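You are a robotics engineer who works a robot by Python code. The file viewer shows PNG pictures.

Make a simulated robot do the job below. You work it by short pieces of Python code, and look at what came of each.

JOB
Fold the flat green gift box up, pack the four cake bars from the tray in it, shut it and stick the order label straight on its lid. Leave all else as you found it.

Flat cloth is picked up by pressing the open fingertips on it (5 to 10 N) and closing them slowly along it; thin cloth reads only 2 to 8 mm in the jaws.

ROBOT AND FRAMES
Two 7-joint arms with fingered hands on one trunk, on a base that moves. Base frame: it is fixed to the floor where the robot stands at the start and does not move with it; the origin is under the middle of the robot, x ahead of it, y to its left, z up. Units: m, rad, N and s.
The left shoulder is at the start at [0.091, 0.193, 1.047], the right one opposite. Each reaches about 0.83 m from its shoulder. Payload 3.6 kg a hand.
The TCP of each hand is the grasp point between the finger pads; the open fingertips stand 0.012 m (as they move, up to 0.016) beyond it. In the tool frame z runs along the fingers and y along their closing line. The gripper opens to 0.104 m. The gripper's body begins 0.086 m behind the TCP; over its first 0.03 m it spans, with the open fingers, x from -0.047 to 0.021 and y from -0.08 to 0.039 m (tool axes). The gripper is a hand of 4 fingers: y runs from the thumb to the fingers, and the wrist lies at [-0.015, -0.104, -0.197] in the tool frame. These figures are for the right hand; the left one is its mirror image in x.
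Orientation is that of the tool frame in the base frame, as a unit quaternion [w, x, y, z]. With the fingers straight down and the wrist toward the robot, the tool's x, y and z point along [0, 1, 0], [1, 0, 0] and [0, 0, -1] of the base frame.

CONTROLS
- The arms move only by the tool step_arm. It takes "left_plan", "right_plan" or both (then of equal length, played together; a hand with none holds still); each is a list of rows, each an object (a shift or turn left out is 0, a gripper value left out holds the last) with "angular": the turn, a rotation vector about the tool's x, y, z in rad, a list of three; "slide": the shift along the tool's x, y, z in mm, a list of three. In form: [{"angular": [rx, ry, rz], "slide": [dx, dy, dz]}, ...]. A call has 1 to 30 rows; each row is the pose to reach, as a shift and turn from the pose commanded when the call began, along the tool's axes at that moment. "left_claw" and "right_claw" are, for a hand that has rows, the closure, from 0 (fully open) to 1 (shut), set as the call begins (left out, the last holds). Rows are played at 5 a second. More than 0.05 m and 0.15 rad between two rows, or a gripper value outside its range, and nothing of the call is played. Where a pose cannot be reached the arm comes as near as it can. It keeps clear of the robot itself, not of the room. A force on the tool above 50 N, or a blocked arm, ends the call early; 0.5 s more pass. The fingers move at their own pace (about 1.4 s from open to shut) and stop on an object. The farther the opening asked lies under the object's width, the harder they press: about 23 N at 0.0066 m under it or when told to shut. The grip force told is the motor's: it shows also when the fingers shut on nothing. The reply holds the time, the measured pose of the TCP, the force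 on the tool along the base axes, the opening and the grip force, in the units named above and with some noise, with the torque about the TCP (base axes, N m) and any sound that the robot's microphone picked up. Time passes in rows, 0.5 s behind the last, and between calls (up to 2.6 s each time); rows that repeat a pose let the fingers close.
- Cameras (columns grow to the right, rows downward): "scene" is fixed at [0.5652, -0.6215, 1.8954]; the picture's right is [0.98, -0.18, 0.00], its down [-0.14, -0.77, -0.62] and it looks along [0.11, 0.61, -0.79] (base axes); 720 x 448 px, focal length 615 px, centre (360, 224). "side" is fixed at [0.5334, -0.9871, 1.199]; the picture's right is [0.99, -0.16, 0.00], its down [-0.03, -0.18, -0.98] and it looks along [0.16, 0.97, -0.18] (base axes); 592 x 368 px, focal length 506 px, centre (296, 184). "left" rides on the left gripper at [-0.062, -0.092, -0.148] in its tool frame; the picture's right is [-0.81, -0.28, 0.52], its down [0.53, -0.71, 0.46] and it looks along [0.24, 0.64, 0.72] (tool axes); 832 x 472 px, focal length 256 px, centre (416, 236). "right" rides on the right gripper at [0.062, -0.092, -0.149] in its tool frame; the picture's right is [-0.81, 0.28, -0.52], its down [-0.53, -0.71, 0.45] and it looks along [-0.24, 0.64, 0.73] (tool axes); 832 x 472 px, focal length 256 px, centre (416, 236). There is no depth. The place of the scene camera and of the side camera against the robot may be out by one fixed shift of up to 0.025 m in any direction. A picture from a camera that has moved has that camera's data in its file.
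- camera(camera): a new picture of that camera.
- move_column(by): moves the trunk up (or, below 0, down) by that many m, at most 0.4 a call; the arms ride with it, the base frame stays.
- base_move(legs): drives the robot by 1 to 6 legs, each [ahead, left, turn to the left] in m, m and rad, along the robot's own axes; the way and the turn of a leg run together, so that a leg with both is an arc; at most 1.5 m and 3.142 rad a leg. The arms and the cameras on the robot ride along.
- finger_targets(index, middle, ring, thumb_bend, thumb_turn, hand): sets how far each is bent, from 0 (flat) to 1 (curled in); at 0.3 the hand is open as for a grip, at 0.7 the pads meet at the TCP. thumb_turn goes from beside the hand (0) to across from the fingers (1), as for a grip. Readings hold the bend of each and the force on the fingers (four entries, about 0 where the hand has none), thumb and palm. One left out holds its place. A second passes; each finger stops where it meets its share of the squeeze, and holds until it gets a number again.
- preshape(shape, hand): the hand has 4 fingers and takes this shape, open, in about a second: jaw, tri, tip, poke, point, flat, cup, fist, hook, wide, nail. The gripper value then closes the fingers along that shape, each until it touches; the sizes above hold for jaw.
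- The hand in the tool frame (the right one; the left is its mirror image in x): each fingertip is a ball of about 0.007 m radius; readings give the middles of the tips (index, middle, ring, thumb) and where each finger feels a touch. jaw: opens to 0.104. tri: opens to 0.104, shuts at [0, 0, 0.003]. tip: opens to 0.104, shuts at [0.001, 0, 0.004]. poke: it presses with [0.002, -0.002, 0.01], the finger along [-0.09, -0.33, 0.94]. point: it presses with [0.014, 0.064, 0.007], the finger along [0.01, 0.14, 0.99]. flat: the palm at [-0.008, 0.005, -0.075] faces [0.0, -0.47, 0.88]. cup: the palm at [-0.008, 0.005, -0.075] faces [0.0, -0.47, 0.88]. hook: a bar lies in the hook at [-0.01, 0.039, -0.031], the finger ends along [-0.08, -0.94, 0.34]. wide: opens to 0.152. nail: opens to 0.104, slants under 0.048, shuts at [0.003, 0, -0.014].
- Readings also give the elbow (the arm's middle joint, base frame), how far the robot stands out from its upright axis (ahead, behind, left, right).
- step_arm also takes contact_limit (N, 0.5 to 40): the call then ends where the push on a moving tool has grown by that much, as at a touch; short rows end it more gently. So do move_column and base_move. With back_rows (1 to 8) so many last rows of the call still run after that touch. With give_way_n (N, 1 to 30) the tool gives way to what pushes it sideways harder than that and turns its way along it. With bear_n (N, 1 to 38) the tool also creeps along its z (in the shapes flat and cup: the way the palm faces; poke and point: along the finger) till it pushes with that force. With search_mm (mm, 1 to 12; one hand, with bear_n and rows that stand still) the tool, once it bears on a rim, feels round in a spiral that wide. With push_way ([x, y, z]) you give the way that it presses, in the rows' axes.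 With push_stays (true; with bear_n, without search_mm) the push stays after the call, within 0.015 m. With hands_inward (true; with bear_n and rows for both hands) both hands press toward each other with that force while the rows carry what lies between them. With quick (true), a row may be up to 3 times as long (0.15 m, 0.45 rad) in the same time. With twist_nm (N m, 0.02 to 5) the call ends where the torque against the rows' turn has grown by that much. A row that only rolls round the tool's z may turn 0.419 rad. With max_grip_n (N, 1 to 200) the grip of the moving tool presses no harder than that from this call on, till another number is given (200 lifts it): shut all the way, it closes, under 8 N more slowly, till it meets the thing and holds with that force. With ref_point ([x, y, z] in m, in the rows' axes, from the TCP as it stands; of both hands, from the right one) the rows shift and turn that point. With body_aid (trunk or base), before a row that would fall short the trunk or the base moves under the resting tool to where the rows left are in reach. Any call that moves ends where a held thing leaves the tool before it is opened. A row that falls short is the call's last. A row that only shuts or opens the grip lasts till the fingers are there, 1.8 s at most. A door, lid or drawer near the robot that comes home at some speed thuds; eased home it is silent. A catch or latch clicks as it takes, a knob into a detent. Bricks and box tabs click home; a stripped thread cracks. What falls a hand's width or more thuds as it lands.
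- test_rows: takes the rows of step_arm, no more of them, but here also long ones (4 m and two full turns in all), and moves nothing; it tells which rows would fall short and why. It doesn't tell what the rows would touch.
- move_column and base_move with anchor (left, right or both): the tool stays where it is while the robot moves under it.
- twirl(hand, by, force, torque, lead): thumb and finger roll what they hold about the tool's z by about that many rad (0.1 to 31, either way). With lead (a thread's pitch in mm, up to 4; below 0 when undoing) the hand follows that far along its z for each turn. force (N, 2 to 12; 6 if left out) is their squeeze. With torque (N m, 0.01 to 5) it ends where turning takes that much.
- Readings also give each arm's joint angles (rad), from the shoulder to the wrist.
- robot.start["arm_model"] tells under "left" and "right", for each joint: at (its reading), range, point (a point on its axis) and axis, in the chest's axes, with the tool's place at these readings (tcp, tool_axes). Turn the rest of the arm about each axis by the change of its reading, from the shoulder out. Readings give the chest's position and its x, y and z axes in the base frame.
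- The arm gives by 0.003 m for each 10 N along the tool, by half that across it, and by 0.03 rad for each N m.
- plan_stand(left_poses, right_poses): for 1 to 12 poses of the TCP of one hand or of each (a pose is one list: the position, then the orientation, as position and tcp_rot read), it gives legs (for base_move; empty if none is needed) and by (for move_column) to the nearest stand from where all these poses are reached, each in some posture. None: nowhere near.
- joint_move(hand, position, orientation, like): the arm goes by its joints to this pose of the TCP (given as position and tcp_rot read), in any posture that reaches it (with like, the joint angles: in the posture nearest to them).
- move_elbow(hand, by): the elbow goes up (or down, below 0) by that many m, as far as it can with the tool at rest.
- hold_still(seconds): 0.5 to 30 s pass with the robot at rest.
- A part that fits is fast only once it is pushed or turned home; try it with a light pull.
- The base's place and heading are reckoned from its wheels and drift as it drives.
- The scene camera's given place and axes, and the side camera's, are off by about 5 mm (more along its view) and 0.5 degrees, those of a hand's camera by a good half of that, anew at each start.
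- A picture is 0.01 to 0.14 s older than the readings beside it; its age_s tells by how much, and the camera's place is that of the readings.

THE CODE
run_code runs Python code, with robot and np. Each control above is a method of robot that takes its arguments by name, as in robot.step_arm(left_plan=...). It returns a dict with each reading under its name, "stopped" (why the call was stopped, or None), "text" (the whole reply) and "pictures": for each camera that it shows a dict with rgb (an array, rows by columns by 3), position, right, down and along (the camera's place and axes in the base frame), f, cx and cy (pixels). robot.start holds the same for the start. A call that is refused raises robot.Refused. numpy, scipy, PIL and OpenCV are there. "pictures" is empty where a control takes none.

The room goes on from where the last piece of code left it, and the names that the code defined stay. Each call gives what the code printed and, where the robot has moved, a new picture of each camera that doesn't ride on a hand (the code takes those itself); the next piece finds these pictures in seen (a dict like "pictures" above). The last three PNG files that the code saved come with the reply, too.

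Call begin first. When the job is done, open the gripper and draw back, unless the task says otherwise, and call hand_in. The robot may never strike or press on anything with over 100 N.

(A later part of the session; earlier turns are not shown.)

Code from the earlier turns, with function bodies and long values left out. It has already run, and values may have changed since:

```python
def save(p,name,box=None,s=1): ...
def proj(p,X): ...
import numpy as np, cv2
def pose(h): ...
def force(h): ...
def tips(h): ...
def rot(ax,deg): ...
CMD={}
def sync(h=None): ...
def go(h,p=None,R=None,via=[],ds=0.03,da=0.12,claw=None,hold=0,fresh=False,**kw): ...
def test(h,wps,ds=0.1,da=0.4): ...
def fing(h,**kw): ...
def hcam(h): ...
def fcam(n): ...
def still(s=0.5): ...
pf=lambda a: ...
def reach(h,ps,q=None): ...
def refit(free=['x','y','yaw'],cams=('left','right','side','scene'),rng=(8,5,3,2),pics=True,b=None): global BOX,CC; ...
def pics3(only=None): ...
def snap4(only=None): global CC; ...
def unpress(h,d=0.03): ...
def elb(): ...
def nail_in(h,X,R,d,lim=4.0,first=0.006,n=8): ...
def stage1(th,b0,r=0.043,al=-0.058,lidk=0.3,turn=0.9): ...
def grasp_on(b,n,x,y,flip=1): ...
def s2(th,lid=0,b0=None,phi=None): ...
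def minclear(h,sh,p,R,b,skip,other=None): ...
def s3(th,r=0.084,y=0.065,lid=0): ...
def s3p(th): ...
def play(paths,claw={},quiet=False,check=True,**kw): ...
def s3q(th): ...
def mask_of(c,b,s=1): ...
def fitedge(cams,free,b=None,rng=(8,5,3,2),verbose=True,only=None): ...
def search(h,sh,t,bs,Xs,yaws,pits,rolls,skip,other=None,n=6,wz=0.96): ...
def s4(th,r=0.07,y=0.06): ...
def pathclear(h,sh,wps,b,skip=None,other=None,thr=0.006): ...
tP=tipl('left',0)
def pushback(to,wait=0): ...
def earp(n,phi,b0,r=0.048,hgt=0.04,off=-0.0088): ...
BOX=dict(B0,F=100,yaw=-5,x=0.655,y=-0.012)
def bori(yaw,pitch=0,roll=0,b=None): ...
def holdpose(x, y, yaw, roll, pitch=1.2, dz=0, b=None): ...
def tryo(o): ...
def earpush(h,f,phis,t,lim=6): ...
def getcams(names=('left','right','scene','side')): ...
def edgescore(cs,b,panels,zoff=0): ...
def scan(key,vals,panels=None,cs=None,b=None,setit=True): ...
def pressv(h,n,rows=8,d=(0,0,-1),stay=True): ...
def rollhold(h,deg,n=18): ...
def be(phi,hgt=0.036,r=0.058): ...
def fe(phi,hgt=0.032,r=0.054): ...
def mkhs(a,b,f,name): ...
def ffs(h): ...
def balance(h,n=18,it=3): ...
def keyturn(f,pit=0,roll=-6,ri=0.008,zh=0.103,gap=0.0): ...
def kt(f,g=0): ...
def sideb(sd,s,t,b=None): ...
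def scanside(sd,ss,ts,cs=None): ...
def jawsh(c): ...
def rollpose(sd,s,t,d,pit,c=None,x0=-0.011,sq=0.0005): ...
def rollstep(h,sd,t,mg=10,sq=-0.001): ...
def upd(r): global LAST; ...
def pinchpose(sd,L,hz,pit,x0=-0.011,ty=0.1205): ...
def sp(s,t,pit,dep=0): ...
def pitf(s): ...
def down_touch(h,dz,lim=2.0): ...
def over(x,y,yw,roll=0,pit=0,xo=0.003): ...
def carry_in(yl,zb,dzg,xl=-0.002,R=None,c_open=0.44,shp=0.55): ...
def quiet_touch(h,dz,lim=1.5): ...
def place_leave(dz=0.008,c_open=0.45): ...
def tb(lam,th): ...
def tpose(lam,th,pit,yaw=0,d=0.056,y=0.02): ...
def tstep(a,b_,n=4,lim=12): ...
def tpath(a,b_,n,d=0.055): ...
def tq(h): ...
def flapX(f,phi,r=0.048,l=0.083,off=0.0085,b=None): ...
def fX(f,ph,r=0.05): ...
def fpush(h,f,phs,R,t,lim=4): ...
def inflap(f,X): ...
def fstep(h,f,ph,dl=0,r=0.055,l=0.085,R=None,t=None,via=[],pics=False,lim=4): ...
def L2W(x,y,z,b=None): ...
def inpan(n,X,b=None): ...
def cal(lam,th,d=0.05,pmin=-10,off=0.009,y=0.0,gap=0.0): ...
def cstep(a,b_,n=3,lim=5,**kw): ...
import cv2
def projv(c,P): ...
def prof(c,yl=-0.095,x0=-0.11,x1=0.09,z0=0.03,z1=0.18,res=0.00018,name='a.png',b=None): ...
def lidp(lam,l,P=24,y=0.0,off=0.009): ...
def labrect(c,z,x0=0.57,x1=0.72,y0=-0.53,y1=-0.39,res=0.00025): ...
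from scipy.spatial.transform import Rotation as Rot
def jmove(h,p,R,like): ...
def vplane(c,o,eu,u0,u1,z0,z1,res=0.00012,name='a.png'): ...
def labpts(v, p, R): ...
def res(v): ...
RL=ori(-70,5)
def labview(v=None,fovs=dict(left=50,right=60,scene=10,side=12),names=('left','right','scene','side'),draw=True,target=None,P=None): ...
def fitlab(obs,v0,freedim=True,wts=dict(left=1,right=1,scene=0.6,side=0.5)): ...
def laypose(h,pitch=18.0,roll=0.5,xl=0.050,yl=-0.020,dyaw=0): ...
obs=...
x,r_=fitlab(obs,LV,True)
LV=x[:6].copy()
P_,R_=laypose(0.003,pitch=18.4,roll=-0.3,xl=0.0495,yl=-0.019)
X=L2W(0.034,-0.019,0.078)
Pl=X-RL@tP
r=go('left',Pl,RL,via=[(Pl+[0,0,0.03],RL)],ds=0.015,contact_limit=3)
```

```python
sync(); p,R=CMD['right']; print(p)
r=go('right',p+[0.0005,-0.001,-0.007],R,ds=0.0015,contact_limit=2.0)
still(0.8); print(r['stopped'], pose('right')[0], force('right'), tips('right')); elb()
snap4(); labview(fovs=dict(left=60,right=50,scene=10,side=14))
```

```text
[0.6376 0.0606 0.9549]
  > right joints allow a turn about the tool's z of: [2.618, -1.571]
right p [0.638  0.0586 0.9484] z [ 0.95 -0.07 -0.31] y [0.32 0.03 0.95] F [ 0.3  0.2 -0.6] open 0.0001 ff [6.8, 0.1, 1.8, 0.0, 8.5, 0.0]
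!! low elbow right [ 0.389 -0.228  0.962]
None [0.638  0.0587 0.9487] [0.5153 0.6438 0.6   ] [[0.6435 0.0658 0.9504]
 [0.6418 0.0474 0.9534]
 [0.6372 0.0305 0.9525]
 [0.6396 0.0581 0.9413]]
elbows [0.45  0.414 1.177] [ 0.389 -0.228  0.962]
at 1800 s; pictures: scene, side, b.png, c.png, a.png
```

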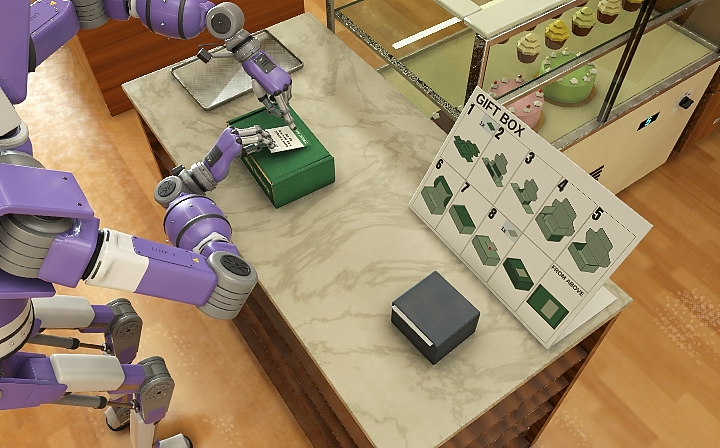

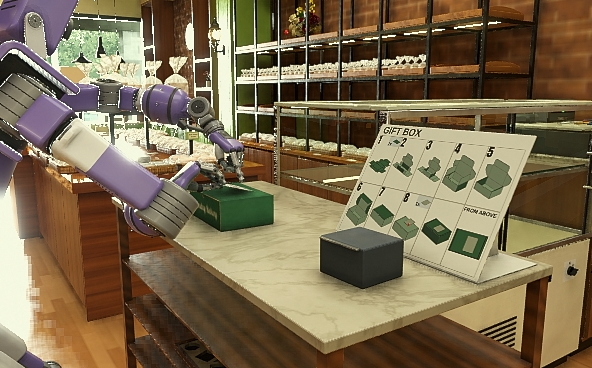

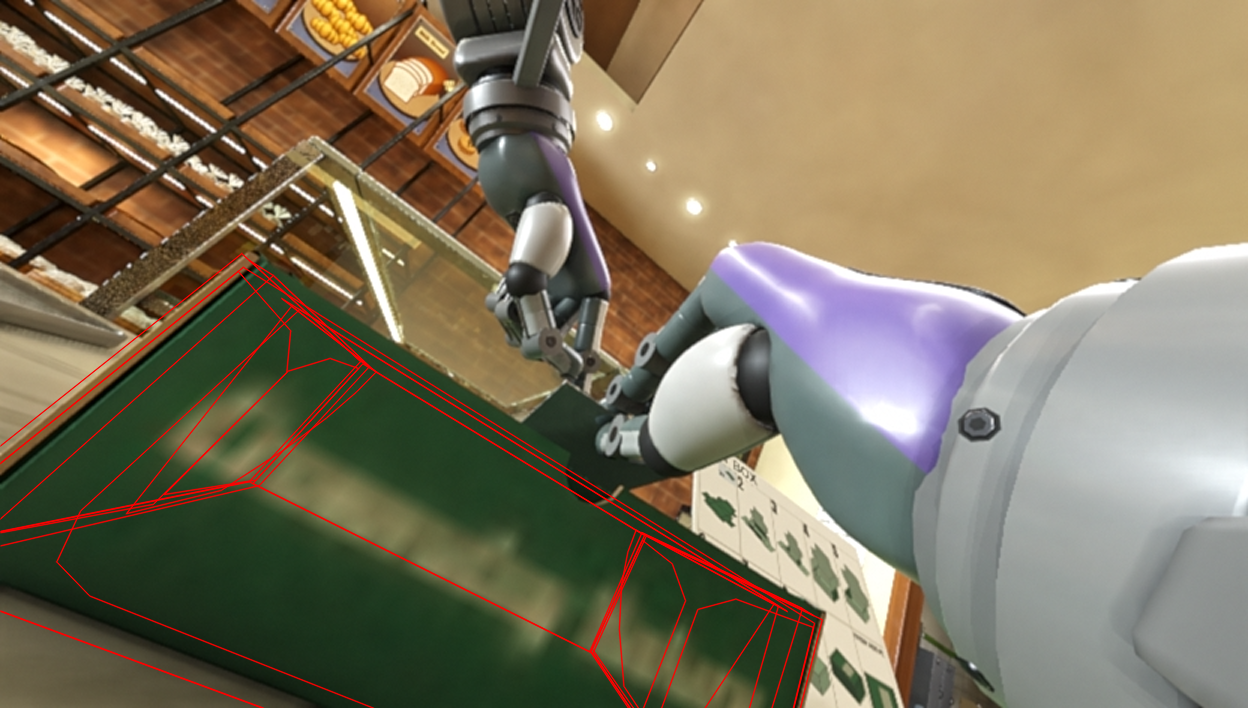

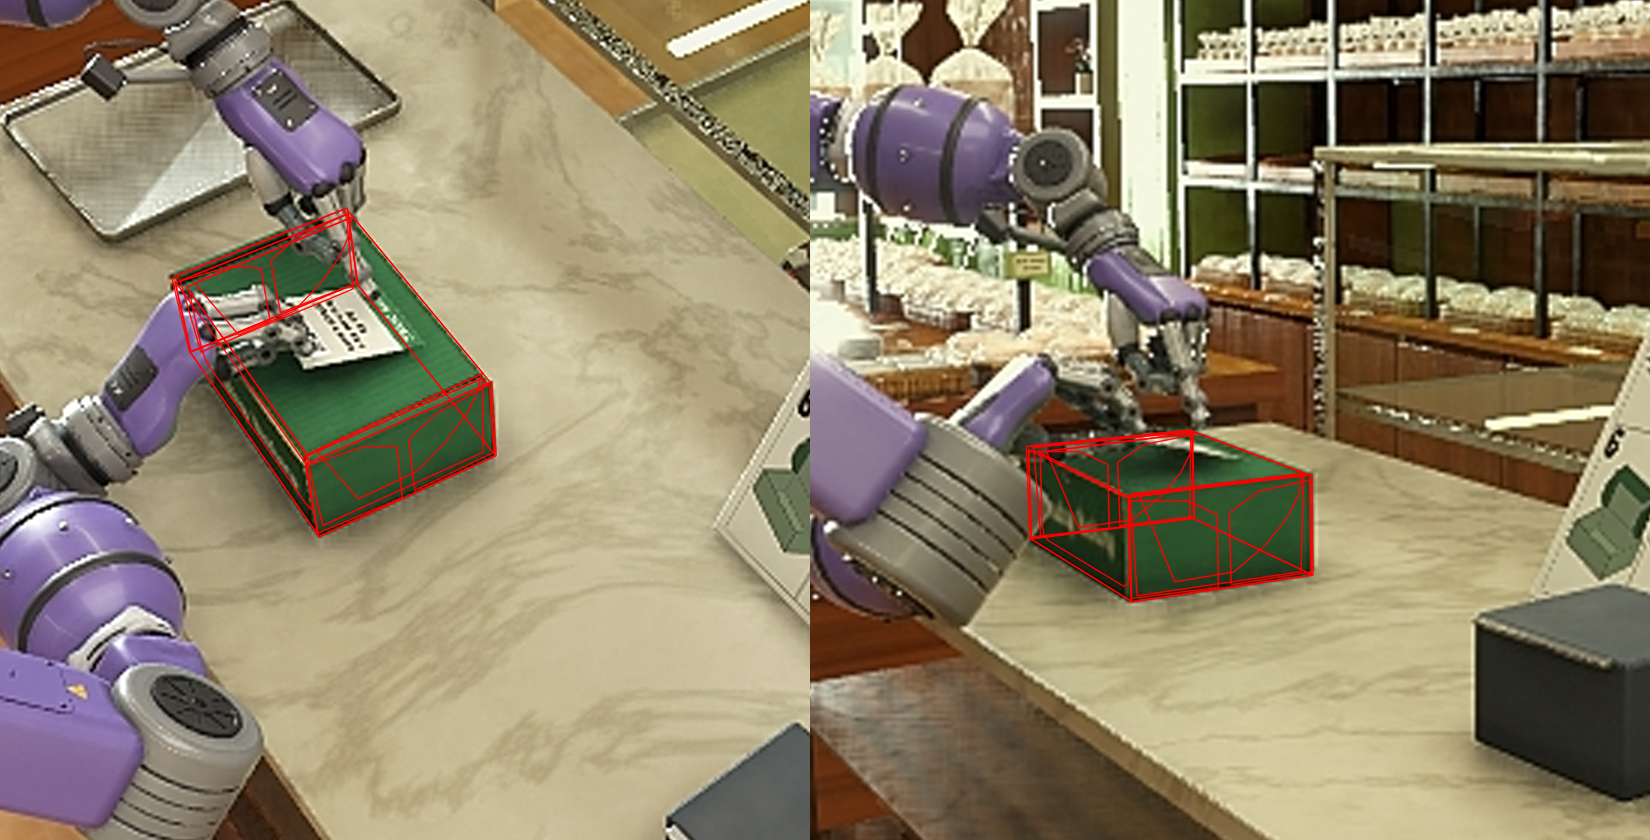

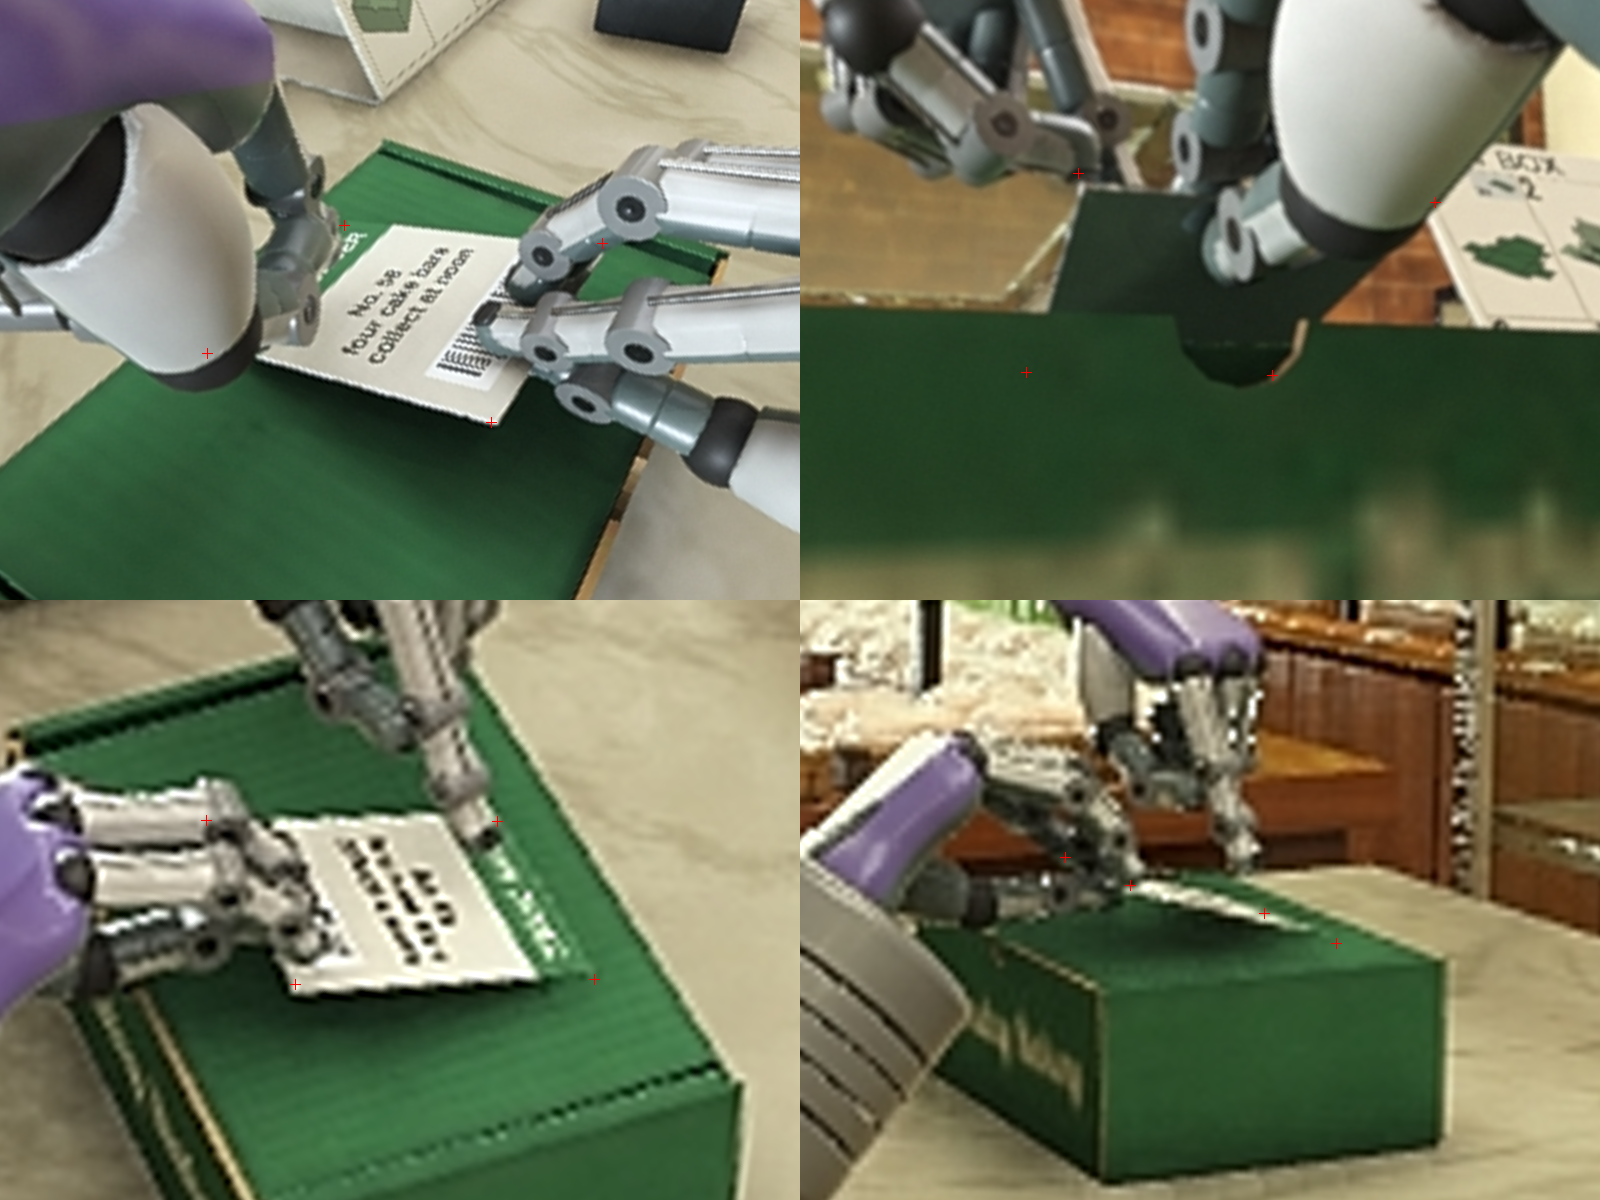

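```python
def boxortho(c,z=0.920,res=0.0004,mx=0.095,my=0.13):
    xs=np.arange(mx,-mx,-res); ys=np.arange(my,-my,-res)
    X,Y=np.meshgrid(xs,ys,indexing='ij'); a=np.radians(BOX['yaw'])
    P=np.stack([BOX['x']+np.cos(a)*X-np.sin(a)*Y,BOX['y']+np.sin(a)*X+np.cos(a)*Y,np.full_like(X,z)],-1)
    uv=proj(c,P).astype(np.float32)
    return np.ascontiguousarray(cv2.remap(c['rgb'],uv[...,0]-0.5,uv[...,1]-0.5,cv2.INTER_CUBIC))
def guides(im,res=0.0004,mx=0.095,my=0.13,xs=(0.0745,0.035,-0.0745),ys=(0.112,-0.112)):
    im=im.copy()
    for x in xs:
        r_=int(round((mx-x)/res)); im[r_,::6]=(255,0,0); im[r_,1::6]=(255,0,0)
    for y in ys:
        c_=int(round((my-y)/res)); im[::6,c_]=(255,0,0); im[1::6,c_]=(255,0,0)
    return im
o=np.hstack([guides(boxortho(CC[n],0.922)) for n in('scene','left')])
save(cv2.resize(o,None,fx=1.3,fy=1.3,interpolation=cv2.INTER_CUBIC),'a.png')
```

```text
at 1800 s; pictures: a.png
```

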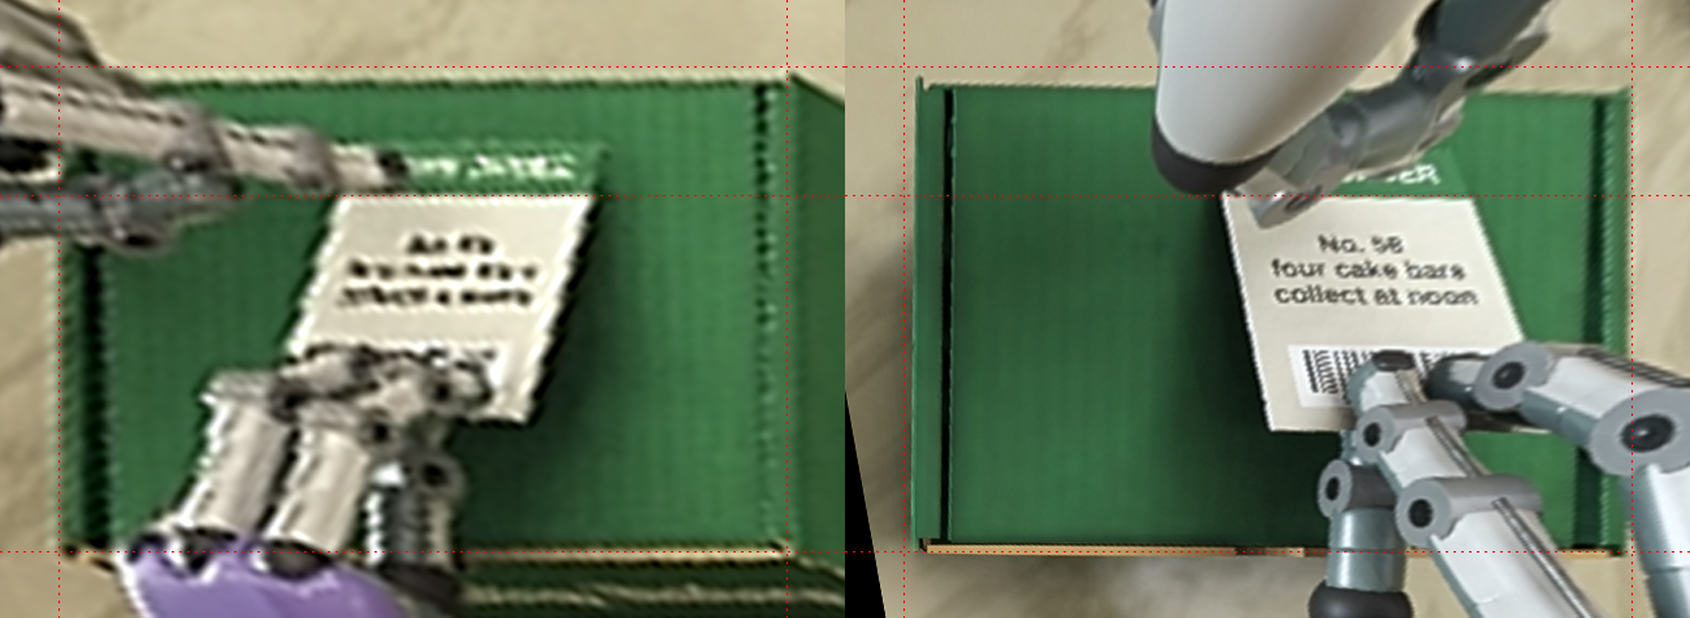

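```python
sync(); p,R=CMD['left']
r=go('left',p+[0.001,-0.003,-0.011],R,ds=0.003,contact_limit=1.5)
print(r['stopped'],tips('left')[0],force('left'))
r=pressv('left',2,rows=12)
print(r['stopped'],tips('left')[0],force('left'),ffs('left'), force('right'), ffs('right'))
print(r['text'][-900:])
snap4(); labview(fovs=dict(left=60,right=50,scene=10,side=14),draw=False)
```

```text
> left joints allow a turn about the tool's z of: [0.873, -0.349]
left p [0.7016 0.1145 0.9343] z [ 0.03 -0.09 -1.  ] y [ 0.34 -0.94  0.09] F [0.4 0.1 0. ] open 0.0002 ff [0.1, 0.0, 0.0, 0.0, 0.0, 0.0]
None [0.709  0.0547 0.9362] [0.3561 0.0567 0.    ]
None [0.7089 0.05   0.9331] [0.1251 0.2727 1.1   ] [0.9 0.1 0.  0.  0.  0. ] [-0.0342 -0.3144 -0.2   ] [5.7 0.2 2.3 0.1 8.3 0.1]
.1, -0.3, -0.2]
right_mean force: [-0.01, 0.01, -0.02]
right_ft_torque: [-0.02, -0.02, 0.03]
right_opening: 0.0001
right_gripper_force: 7.1
right_shape: jaw
right_bend: [0.68, 0.71, 0.71, 0.7, 1.0]
right_finger forces: [5.7, 0.2, 2.3, 0.1, 8.3, 0.1]
right_fingertips: [[0.007, 0.0045, 0.0051], [-0.0113, 0.0053, 0.0029], [-0.0284, 0.0021, 0.001], [-0.0001, -0.0065, 0.0038]]
right_touch: [[0.007, -0.0006, 0.005], -, [-0.0269, -0.003, 0.0004], [0.0, -0.0017, 0.0039]]
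right_joint angles: [1.351, 0.443, -1.646, 1.923, 2.07, 1.616, -1.525]
right_elbow: [0.4293, 0.0005, 0.9623]
left joints allow a turn about the tool's z of: [0.873, -0.349]
trunk travel left (down, up): [-0.39, 0.146]
robot x, y, heading: [0.0389, 0.1572, 0.416]
stands out: [0.652, 0.26, 0.413, 0.358]
chest position: [0.0892, 0.1772, 1.1702]
chest axes: [[0.801, 0.3568, -0.4807], [-0.4069, 0.9135, 0.0], [0.4391, 0.1956, 0.8769]]
at 1804 s; pictures: scene, side, b.png, c.png, a.png
```

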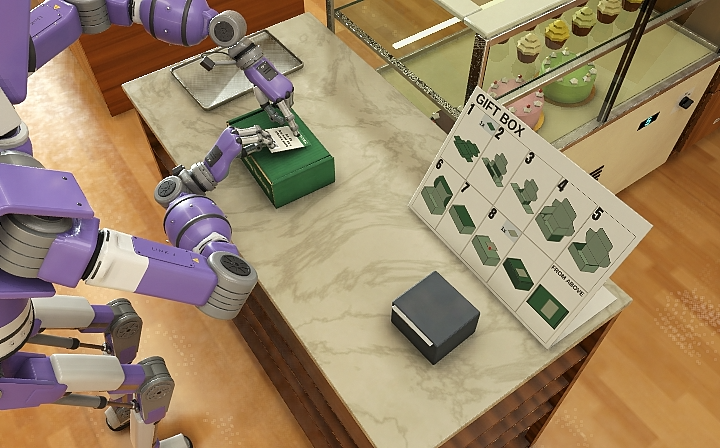

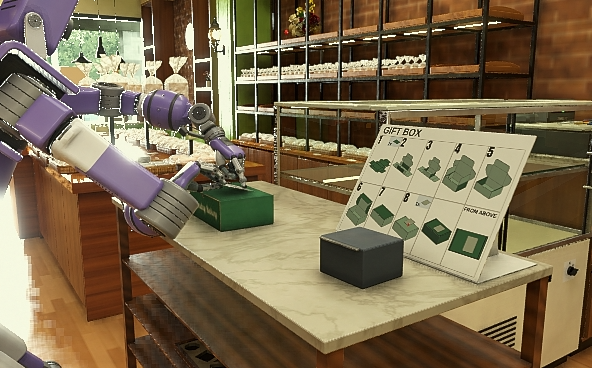

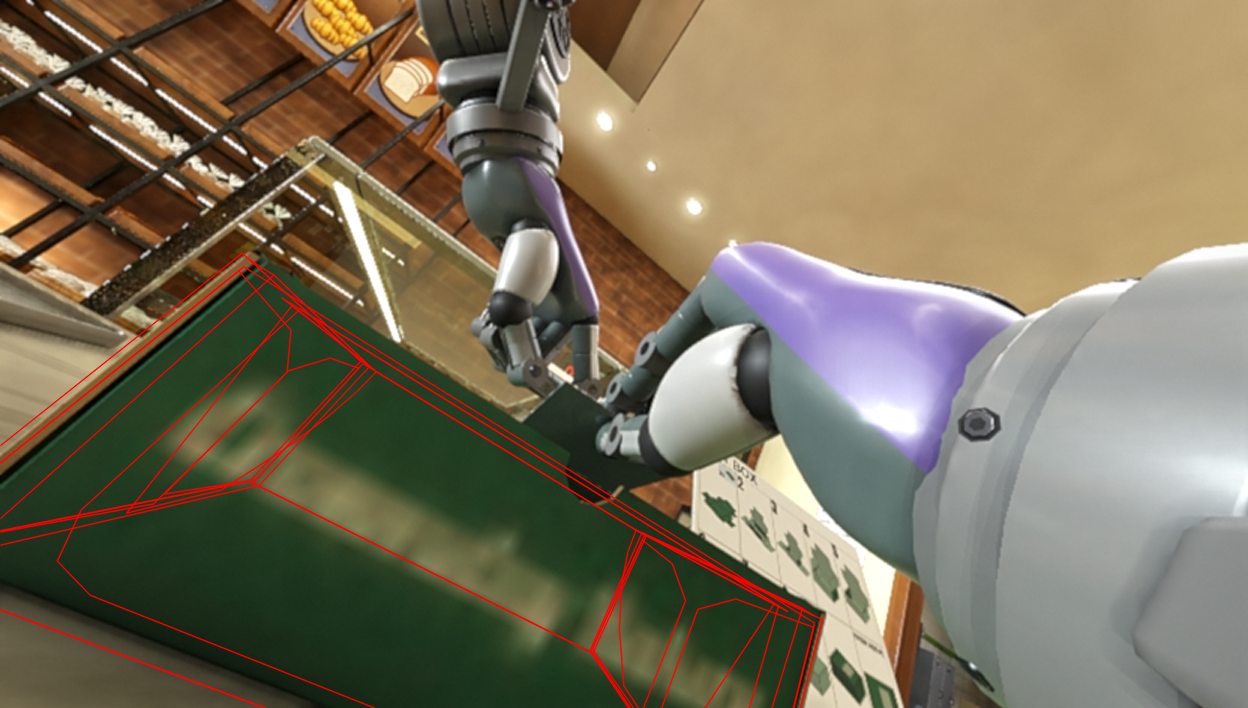

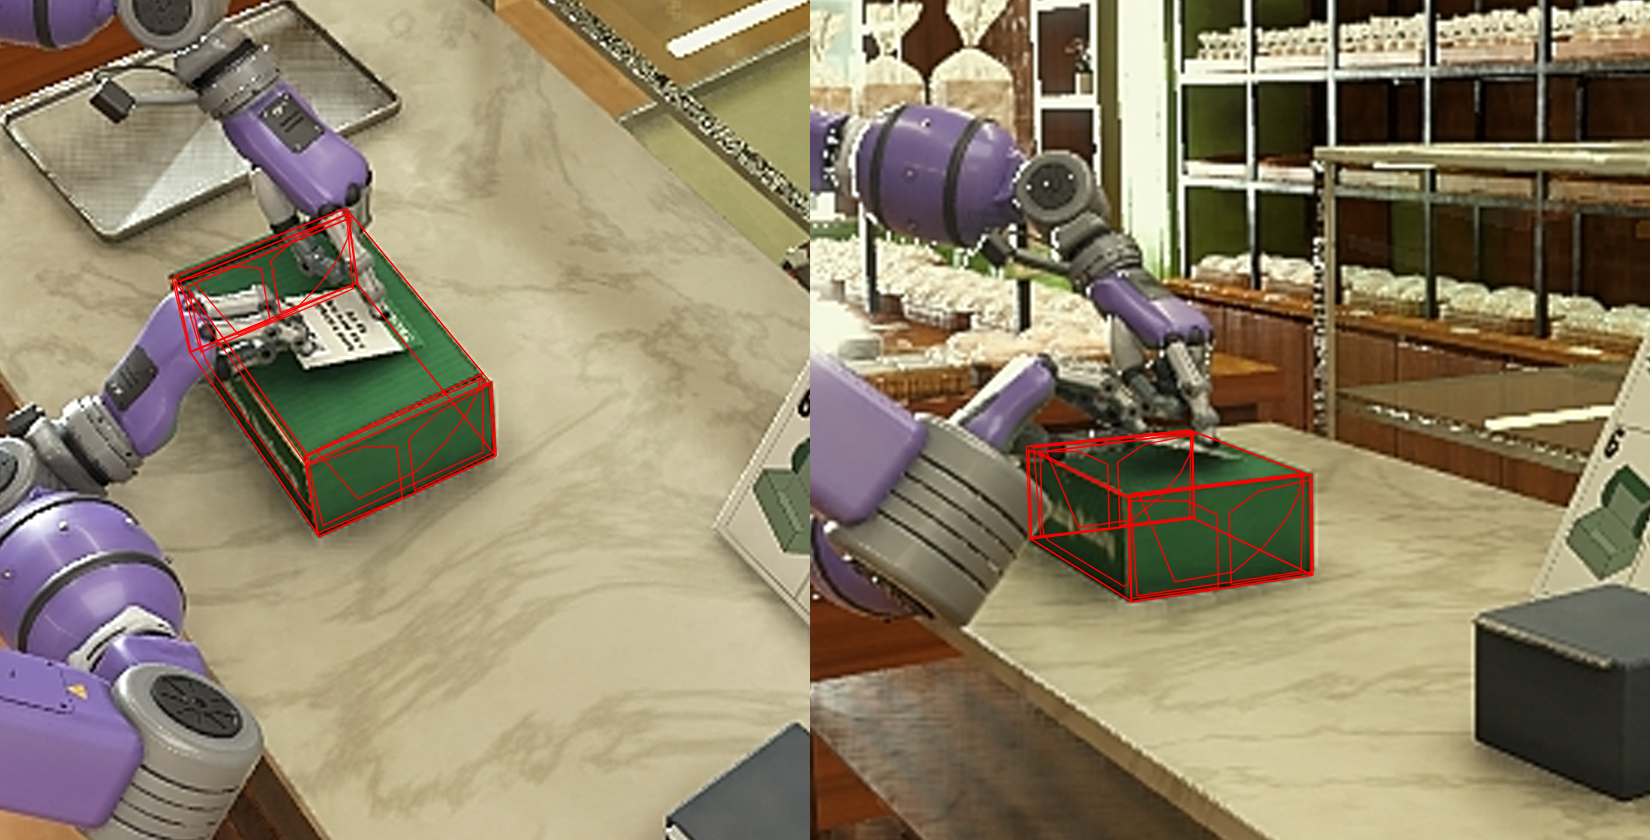

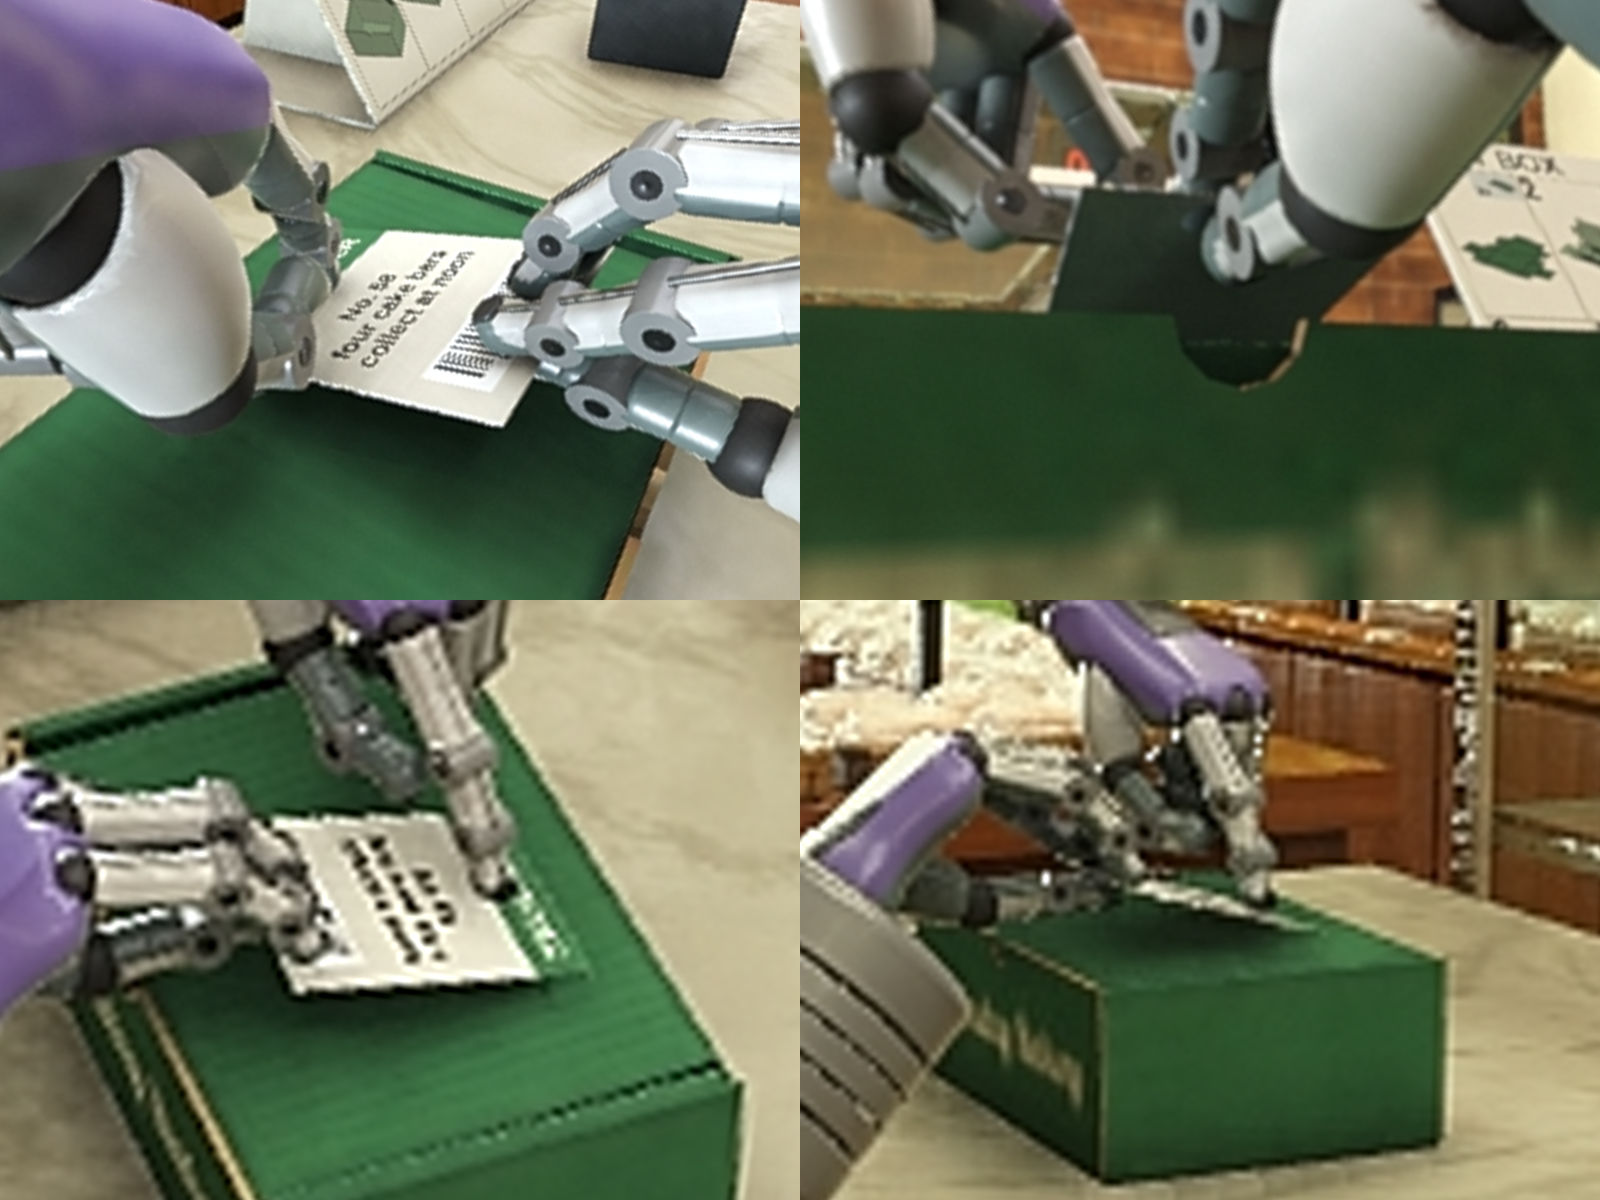

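```python
r=fing('right',index=0.5,middle=0.5,ring=0.5)
print(r['stopped'],tips('right'),ffs('right'),tips('left'),ffs('left'),force('left'))
snap4(); labview(fovs=dict(left=60,right=50,scene=10,side=14),draw=False)
```

```text
None [[0.6477 0.0634 0.9574]
 [0.6442 0.0487 0.9594]
 [0.6398 0.0318 0.9584]
 [0.6394 0.058  0.9411]] [0.  0.1 0.  0.  0.3 0.1] [[0.7101 0.0488 0.9333]
 [0.7079 0.1293 0.983 ]
 [0.7207 0.1363 0.9866]
 [0.6947 0.0815 0.956 ]] [1.3 0.1 0.  0.  0.  0.1] [0.4886 0.1059 1.7   ]
at 1805 s; pictures: scene, side, b.png, c.png, a.png
```

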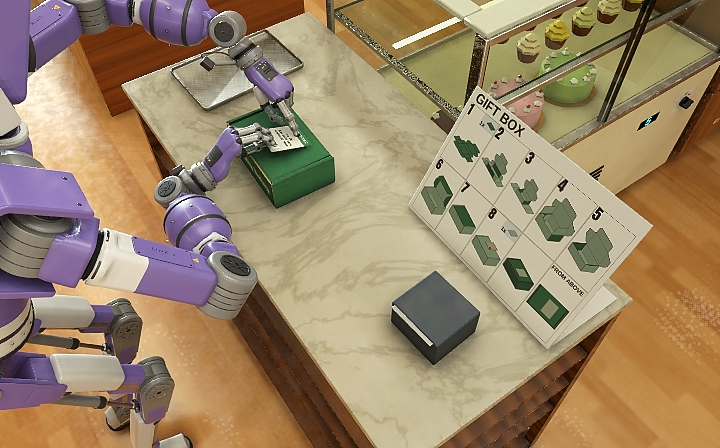

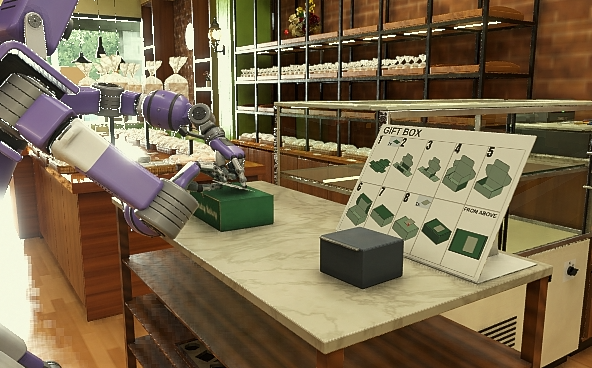

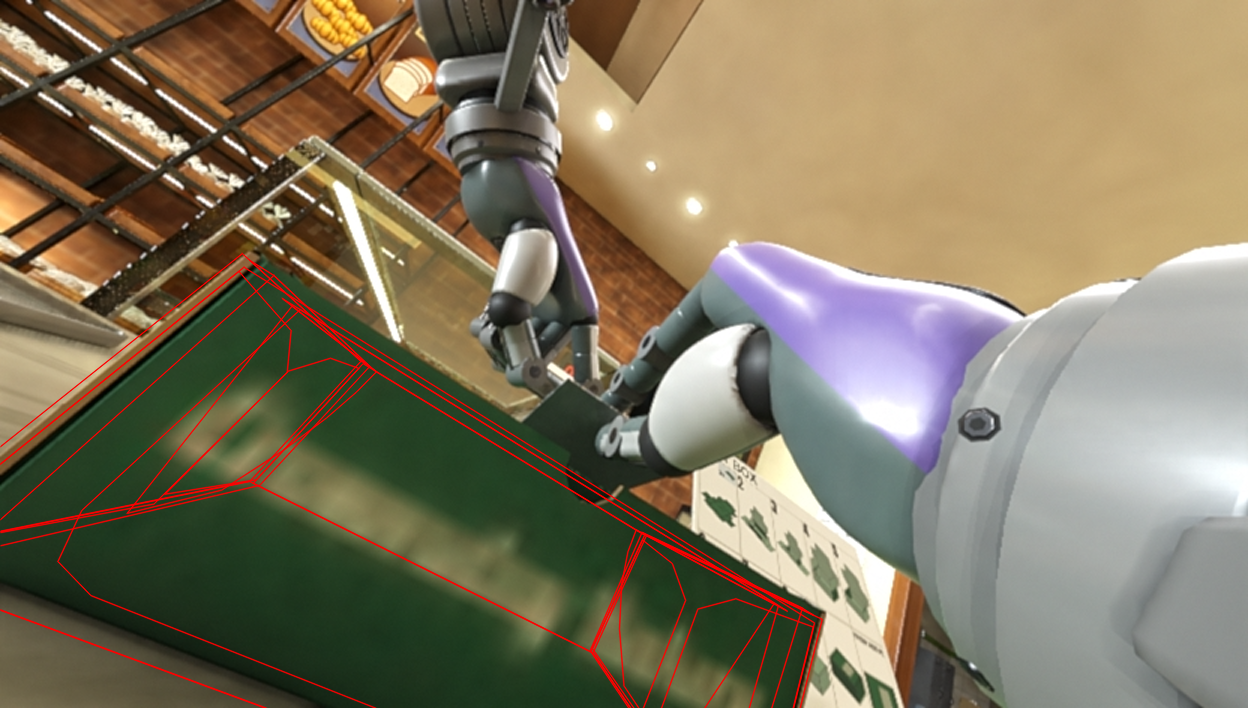

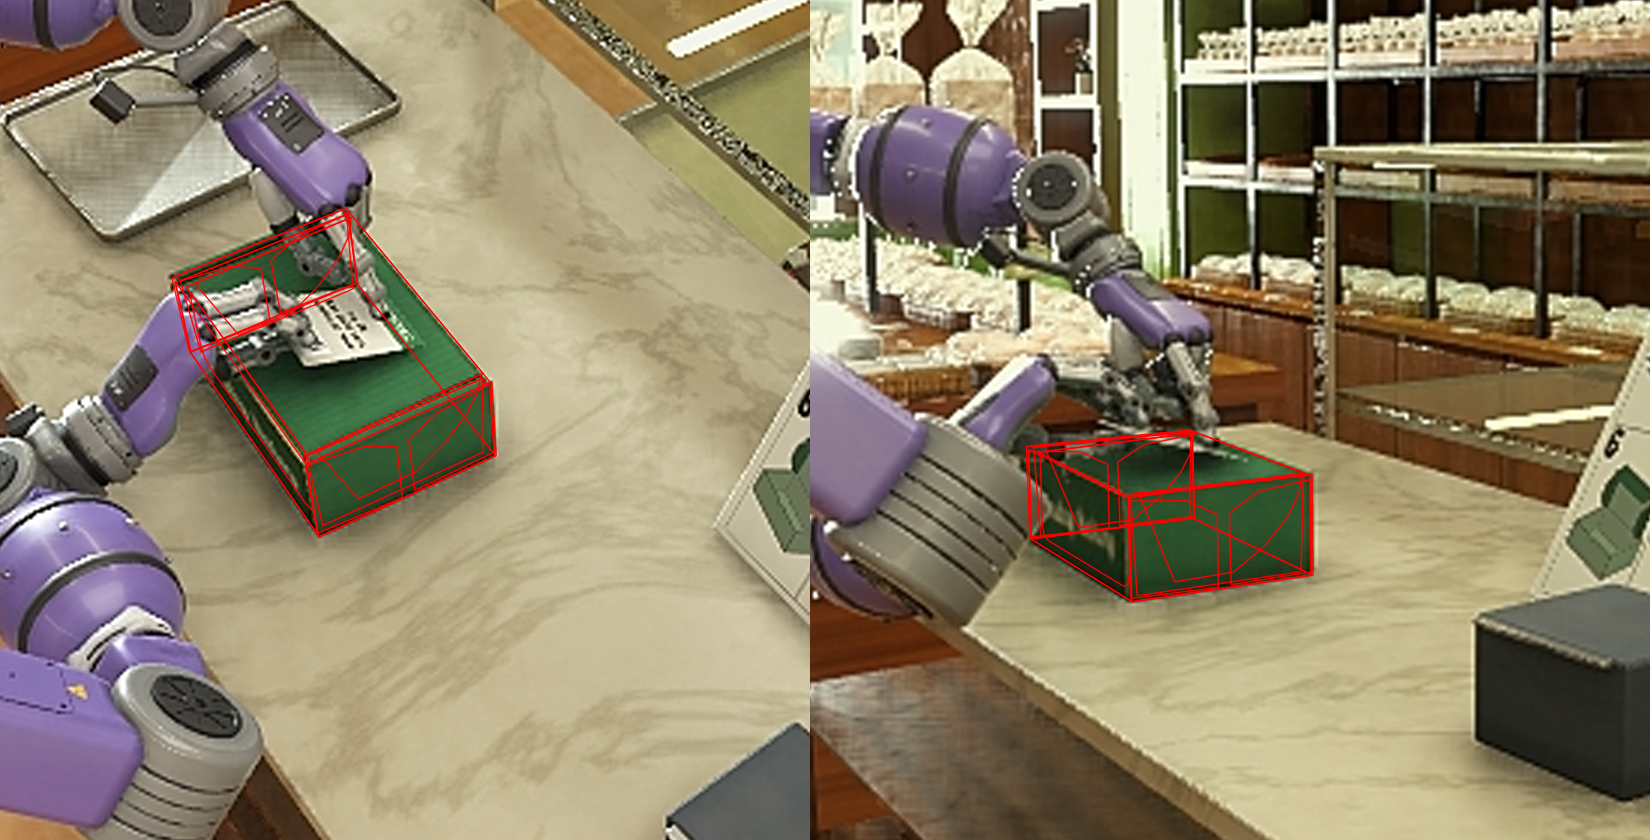

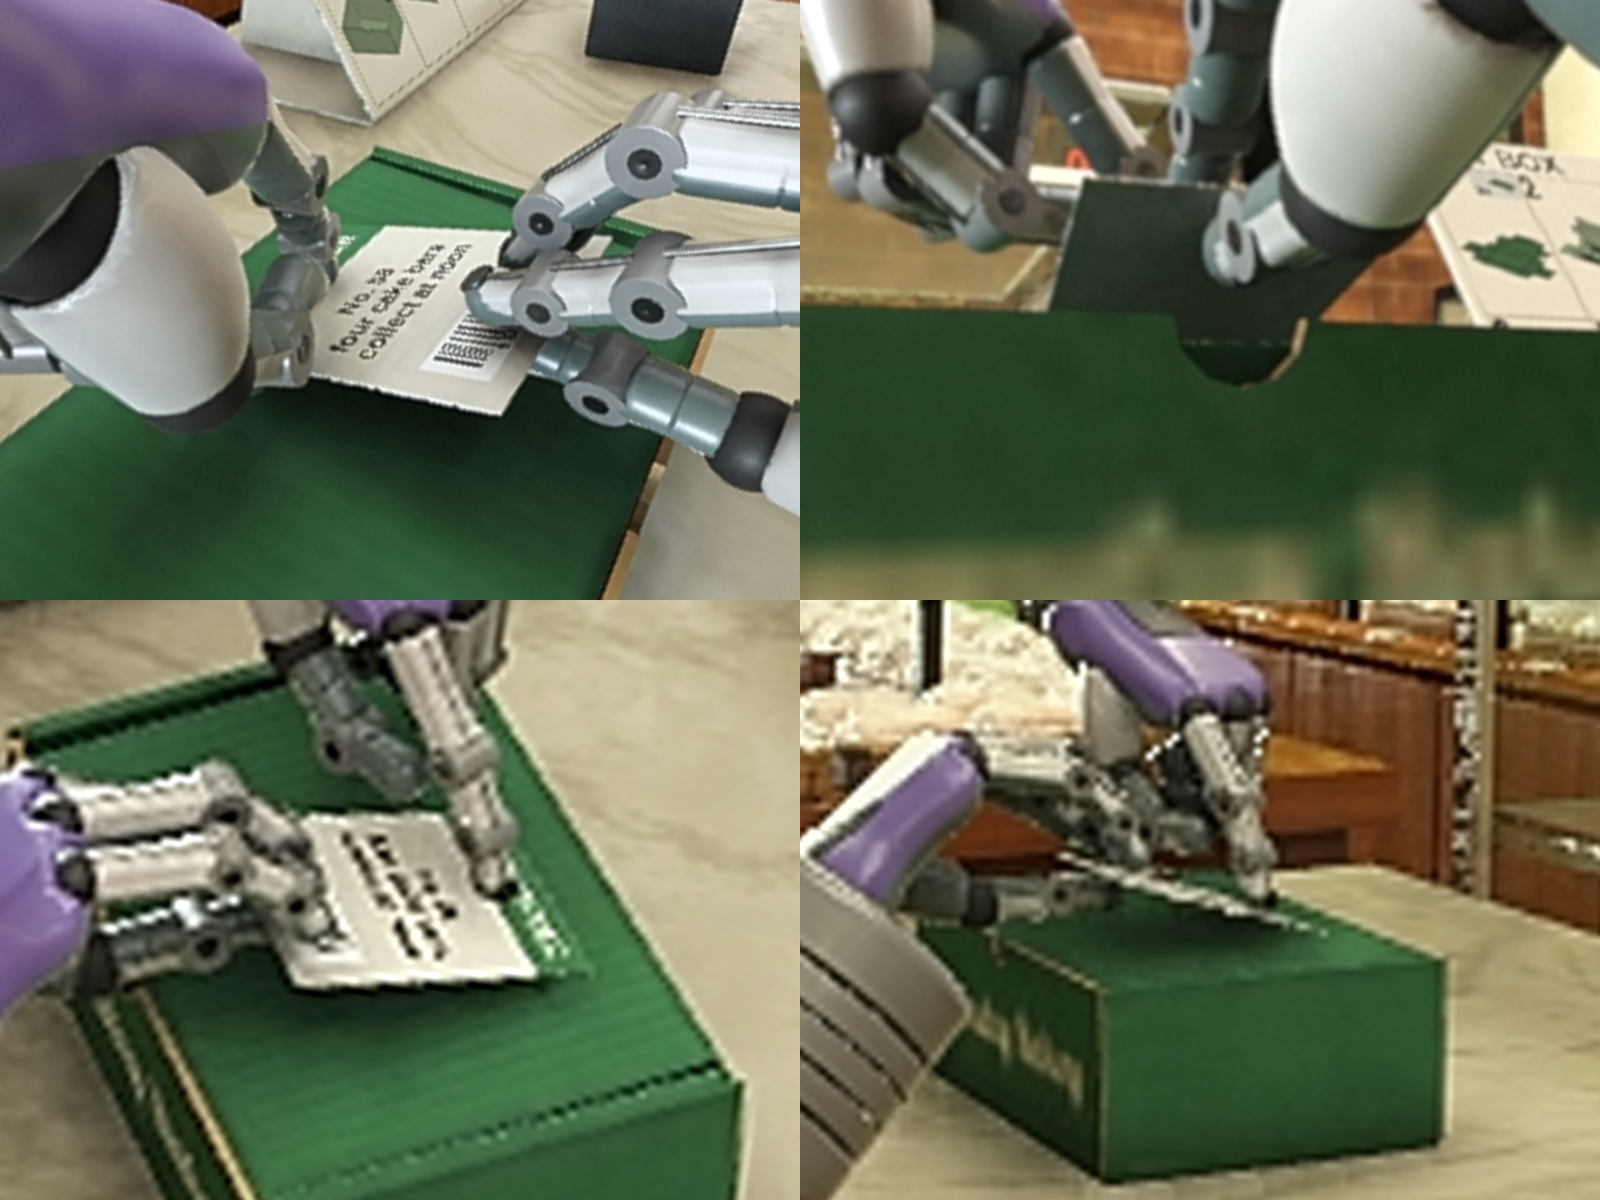

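```python
r=fing('right',index=0.5,middle=0.5,ring=0.5); print(tips('right'))
p,R=pose('right'); CMD['right']=(p,R)
d=rot('z',BOX['yaw'])@np.array([-1.,0,0])
print(test('right',[(p+d*0.015+[0,0,-0.002],R),(p+d*0.029+[0,0,-0.002],R)]))
```

```text
[[0.6505 0.0648 0.9631]
 [0.6463 0.0484 0.9686]
 [0.6425 0.0325 0.9655]
 [0.6379 0.0586 0.9407]]
every row is in reach
right fingertips at the last pose, as now bent (base frame): [[0.518, 0.365, 0.96], [0.522, 0.348, 0.966], [0.525, 0.332, 0.964], [0.51, 0.354, 0.937]]
at 1806 s; pictures: scene, side
```

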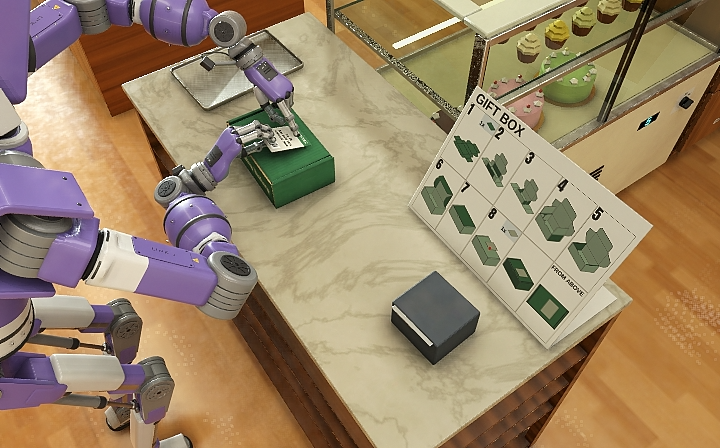

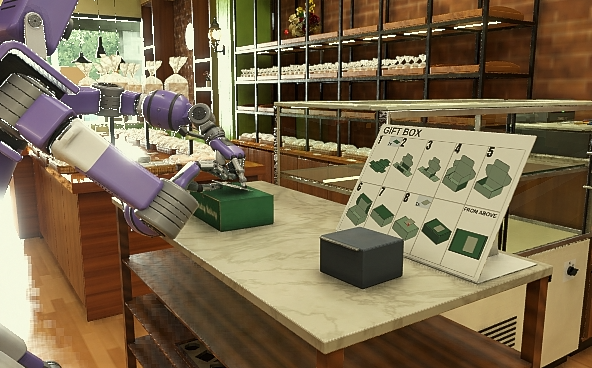

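```python
r=go('right',p+d*0.012+[0,0,-0.002],R,ds=0.001,contact_limit=3)
print(r['stopped'],tips('right')[3],ffs('right'),tips('left')[0],ffs('left'),force('left'))
CC={n:(hcam(n) if n in('left','right') else fcam(n)) for n in('left','right','side','scene')}
TL=L2W(0,-0.019,0.085)
labview(fovs=dict(left=60,right=50,scene=10,side=14),draw=False,target=TL)
o=np.hstack([guides(boxortho(CC[n],0.922)) for n in('scene','left')])
save(cv2.resize(o,None,fx=1.3,fy=1.3,interpolation=cv2.INTER_CUBIC),'b.png')
```

```text
> right joints allow a turn about the tool's z of: [2.618, -1.571]
right p [0.626  0.0578 0.9457] z [ 0.95 -0.08 -0.32] y [0.32 0.03 0.95] F [ 0.8 -0.7 -1.5] open 0.0299 ff [0.0, 0.1, 0.0, 0.0, 0.3, 0.1]
!! low elbow right [ 0.382 -0.23   0.958]
None [0.626  0.0578 0.9378] [0.  0.1 0.  0.  0.3 0.1] [0.7096 0.0504 0.9316] [1.6 0.1 0.  0.  0.1 0. ] [-0.4886 -0.1059  1.9   ]
at 1809 s; pictures: scene, side, a.png, b.png
```

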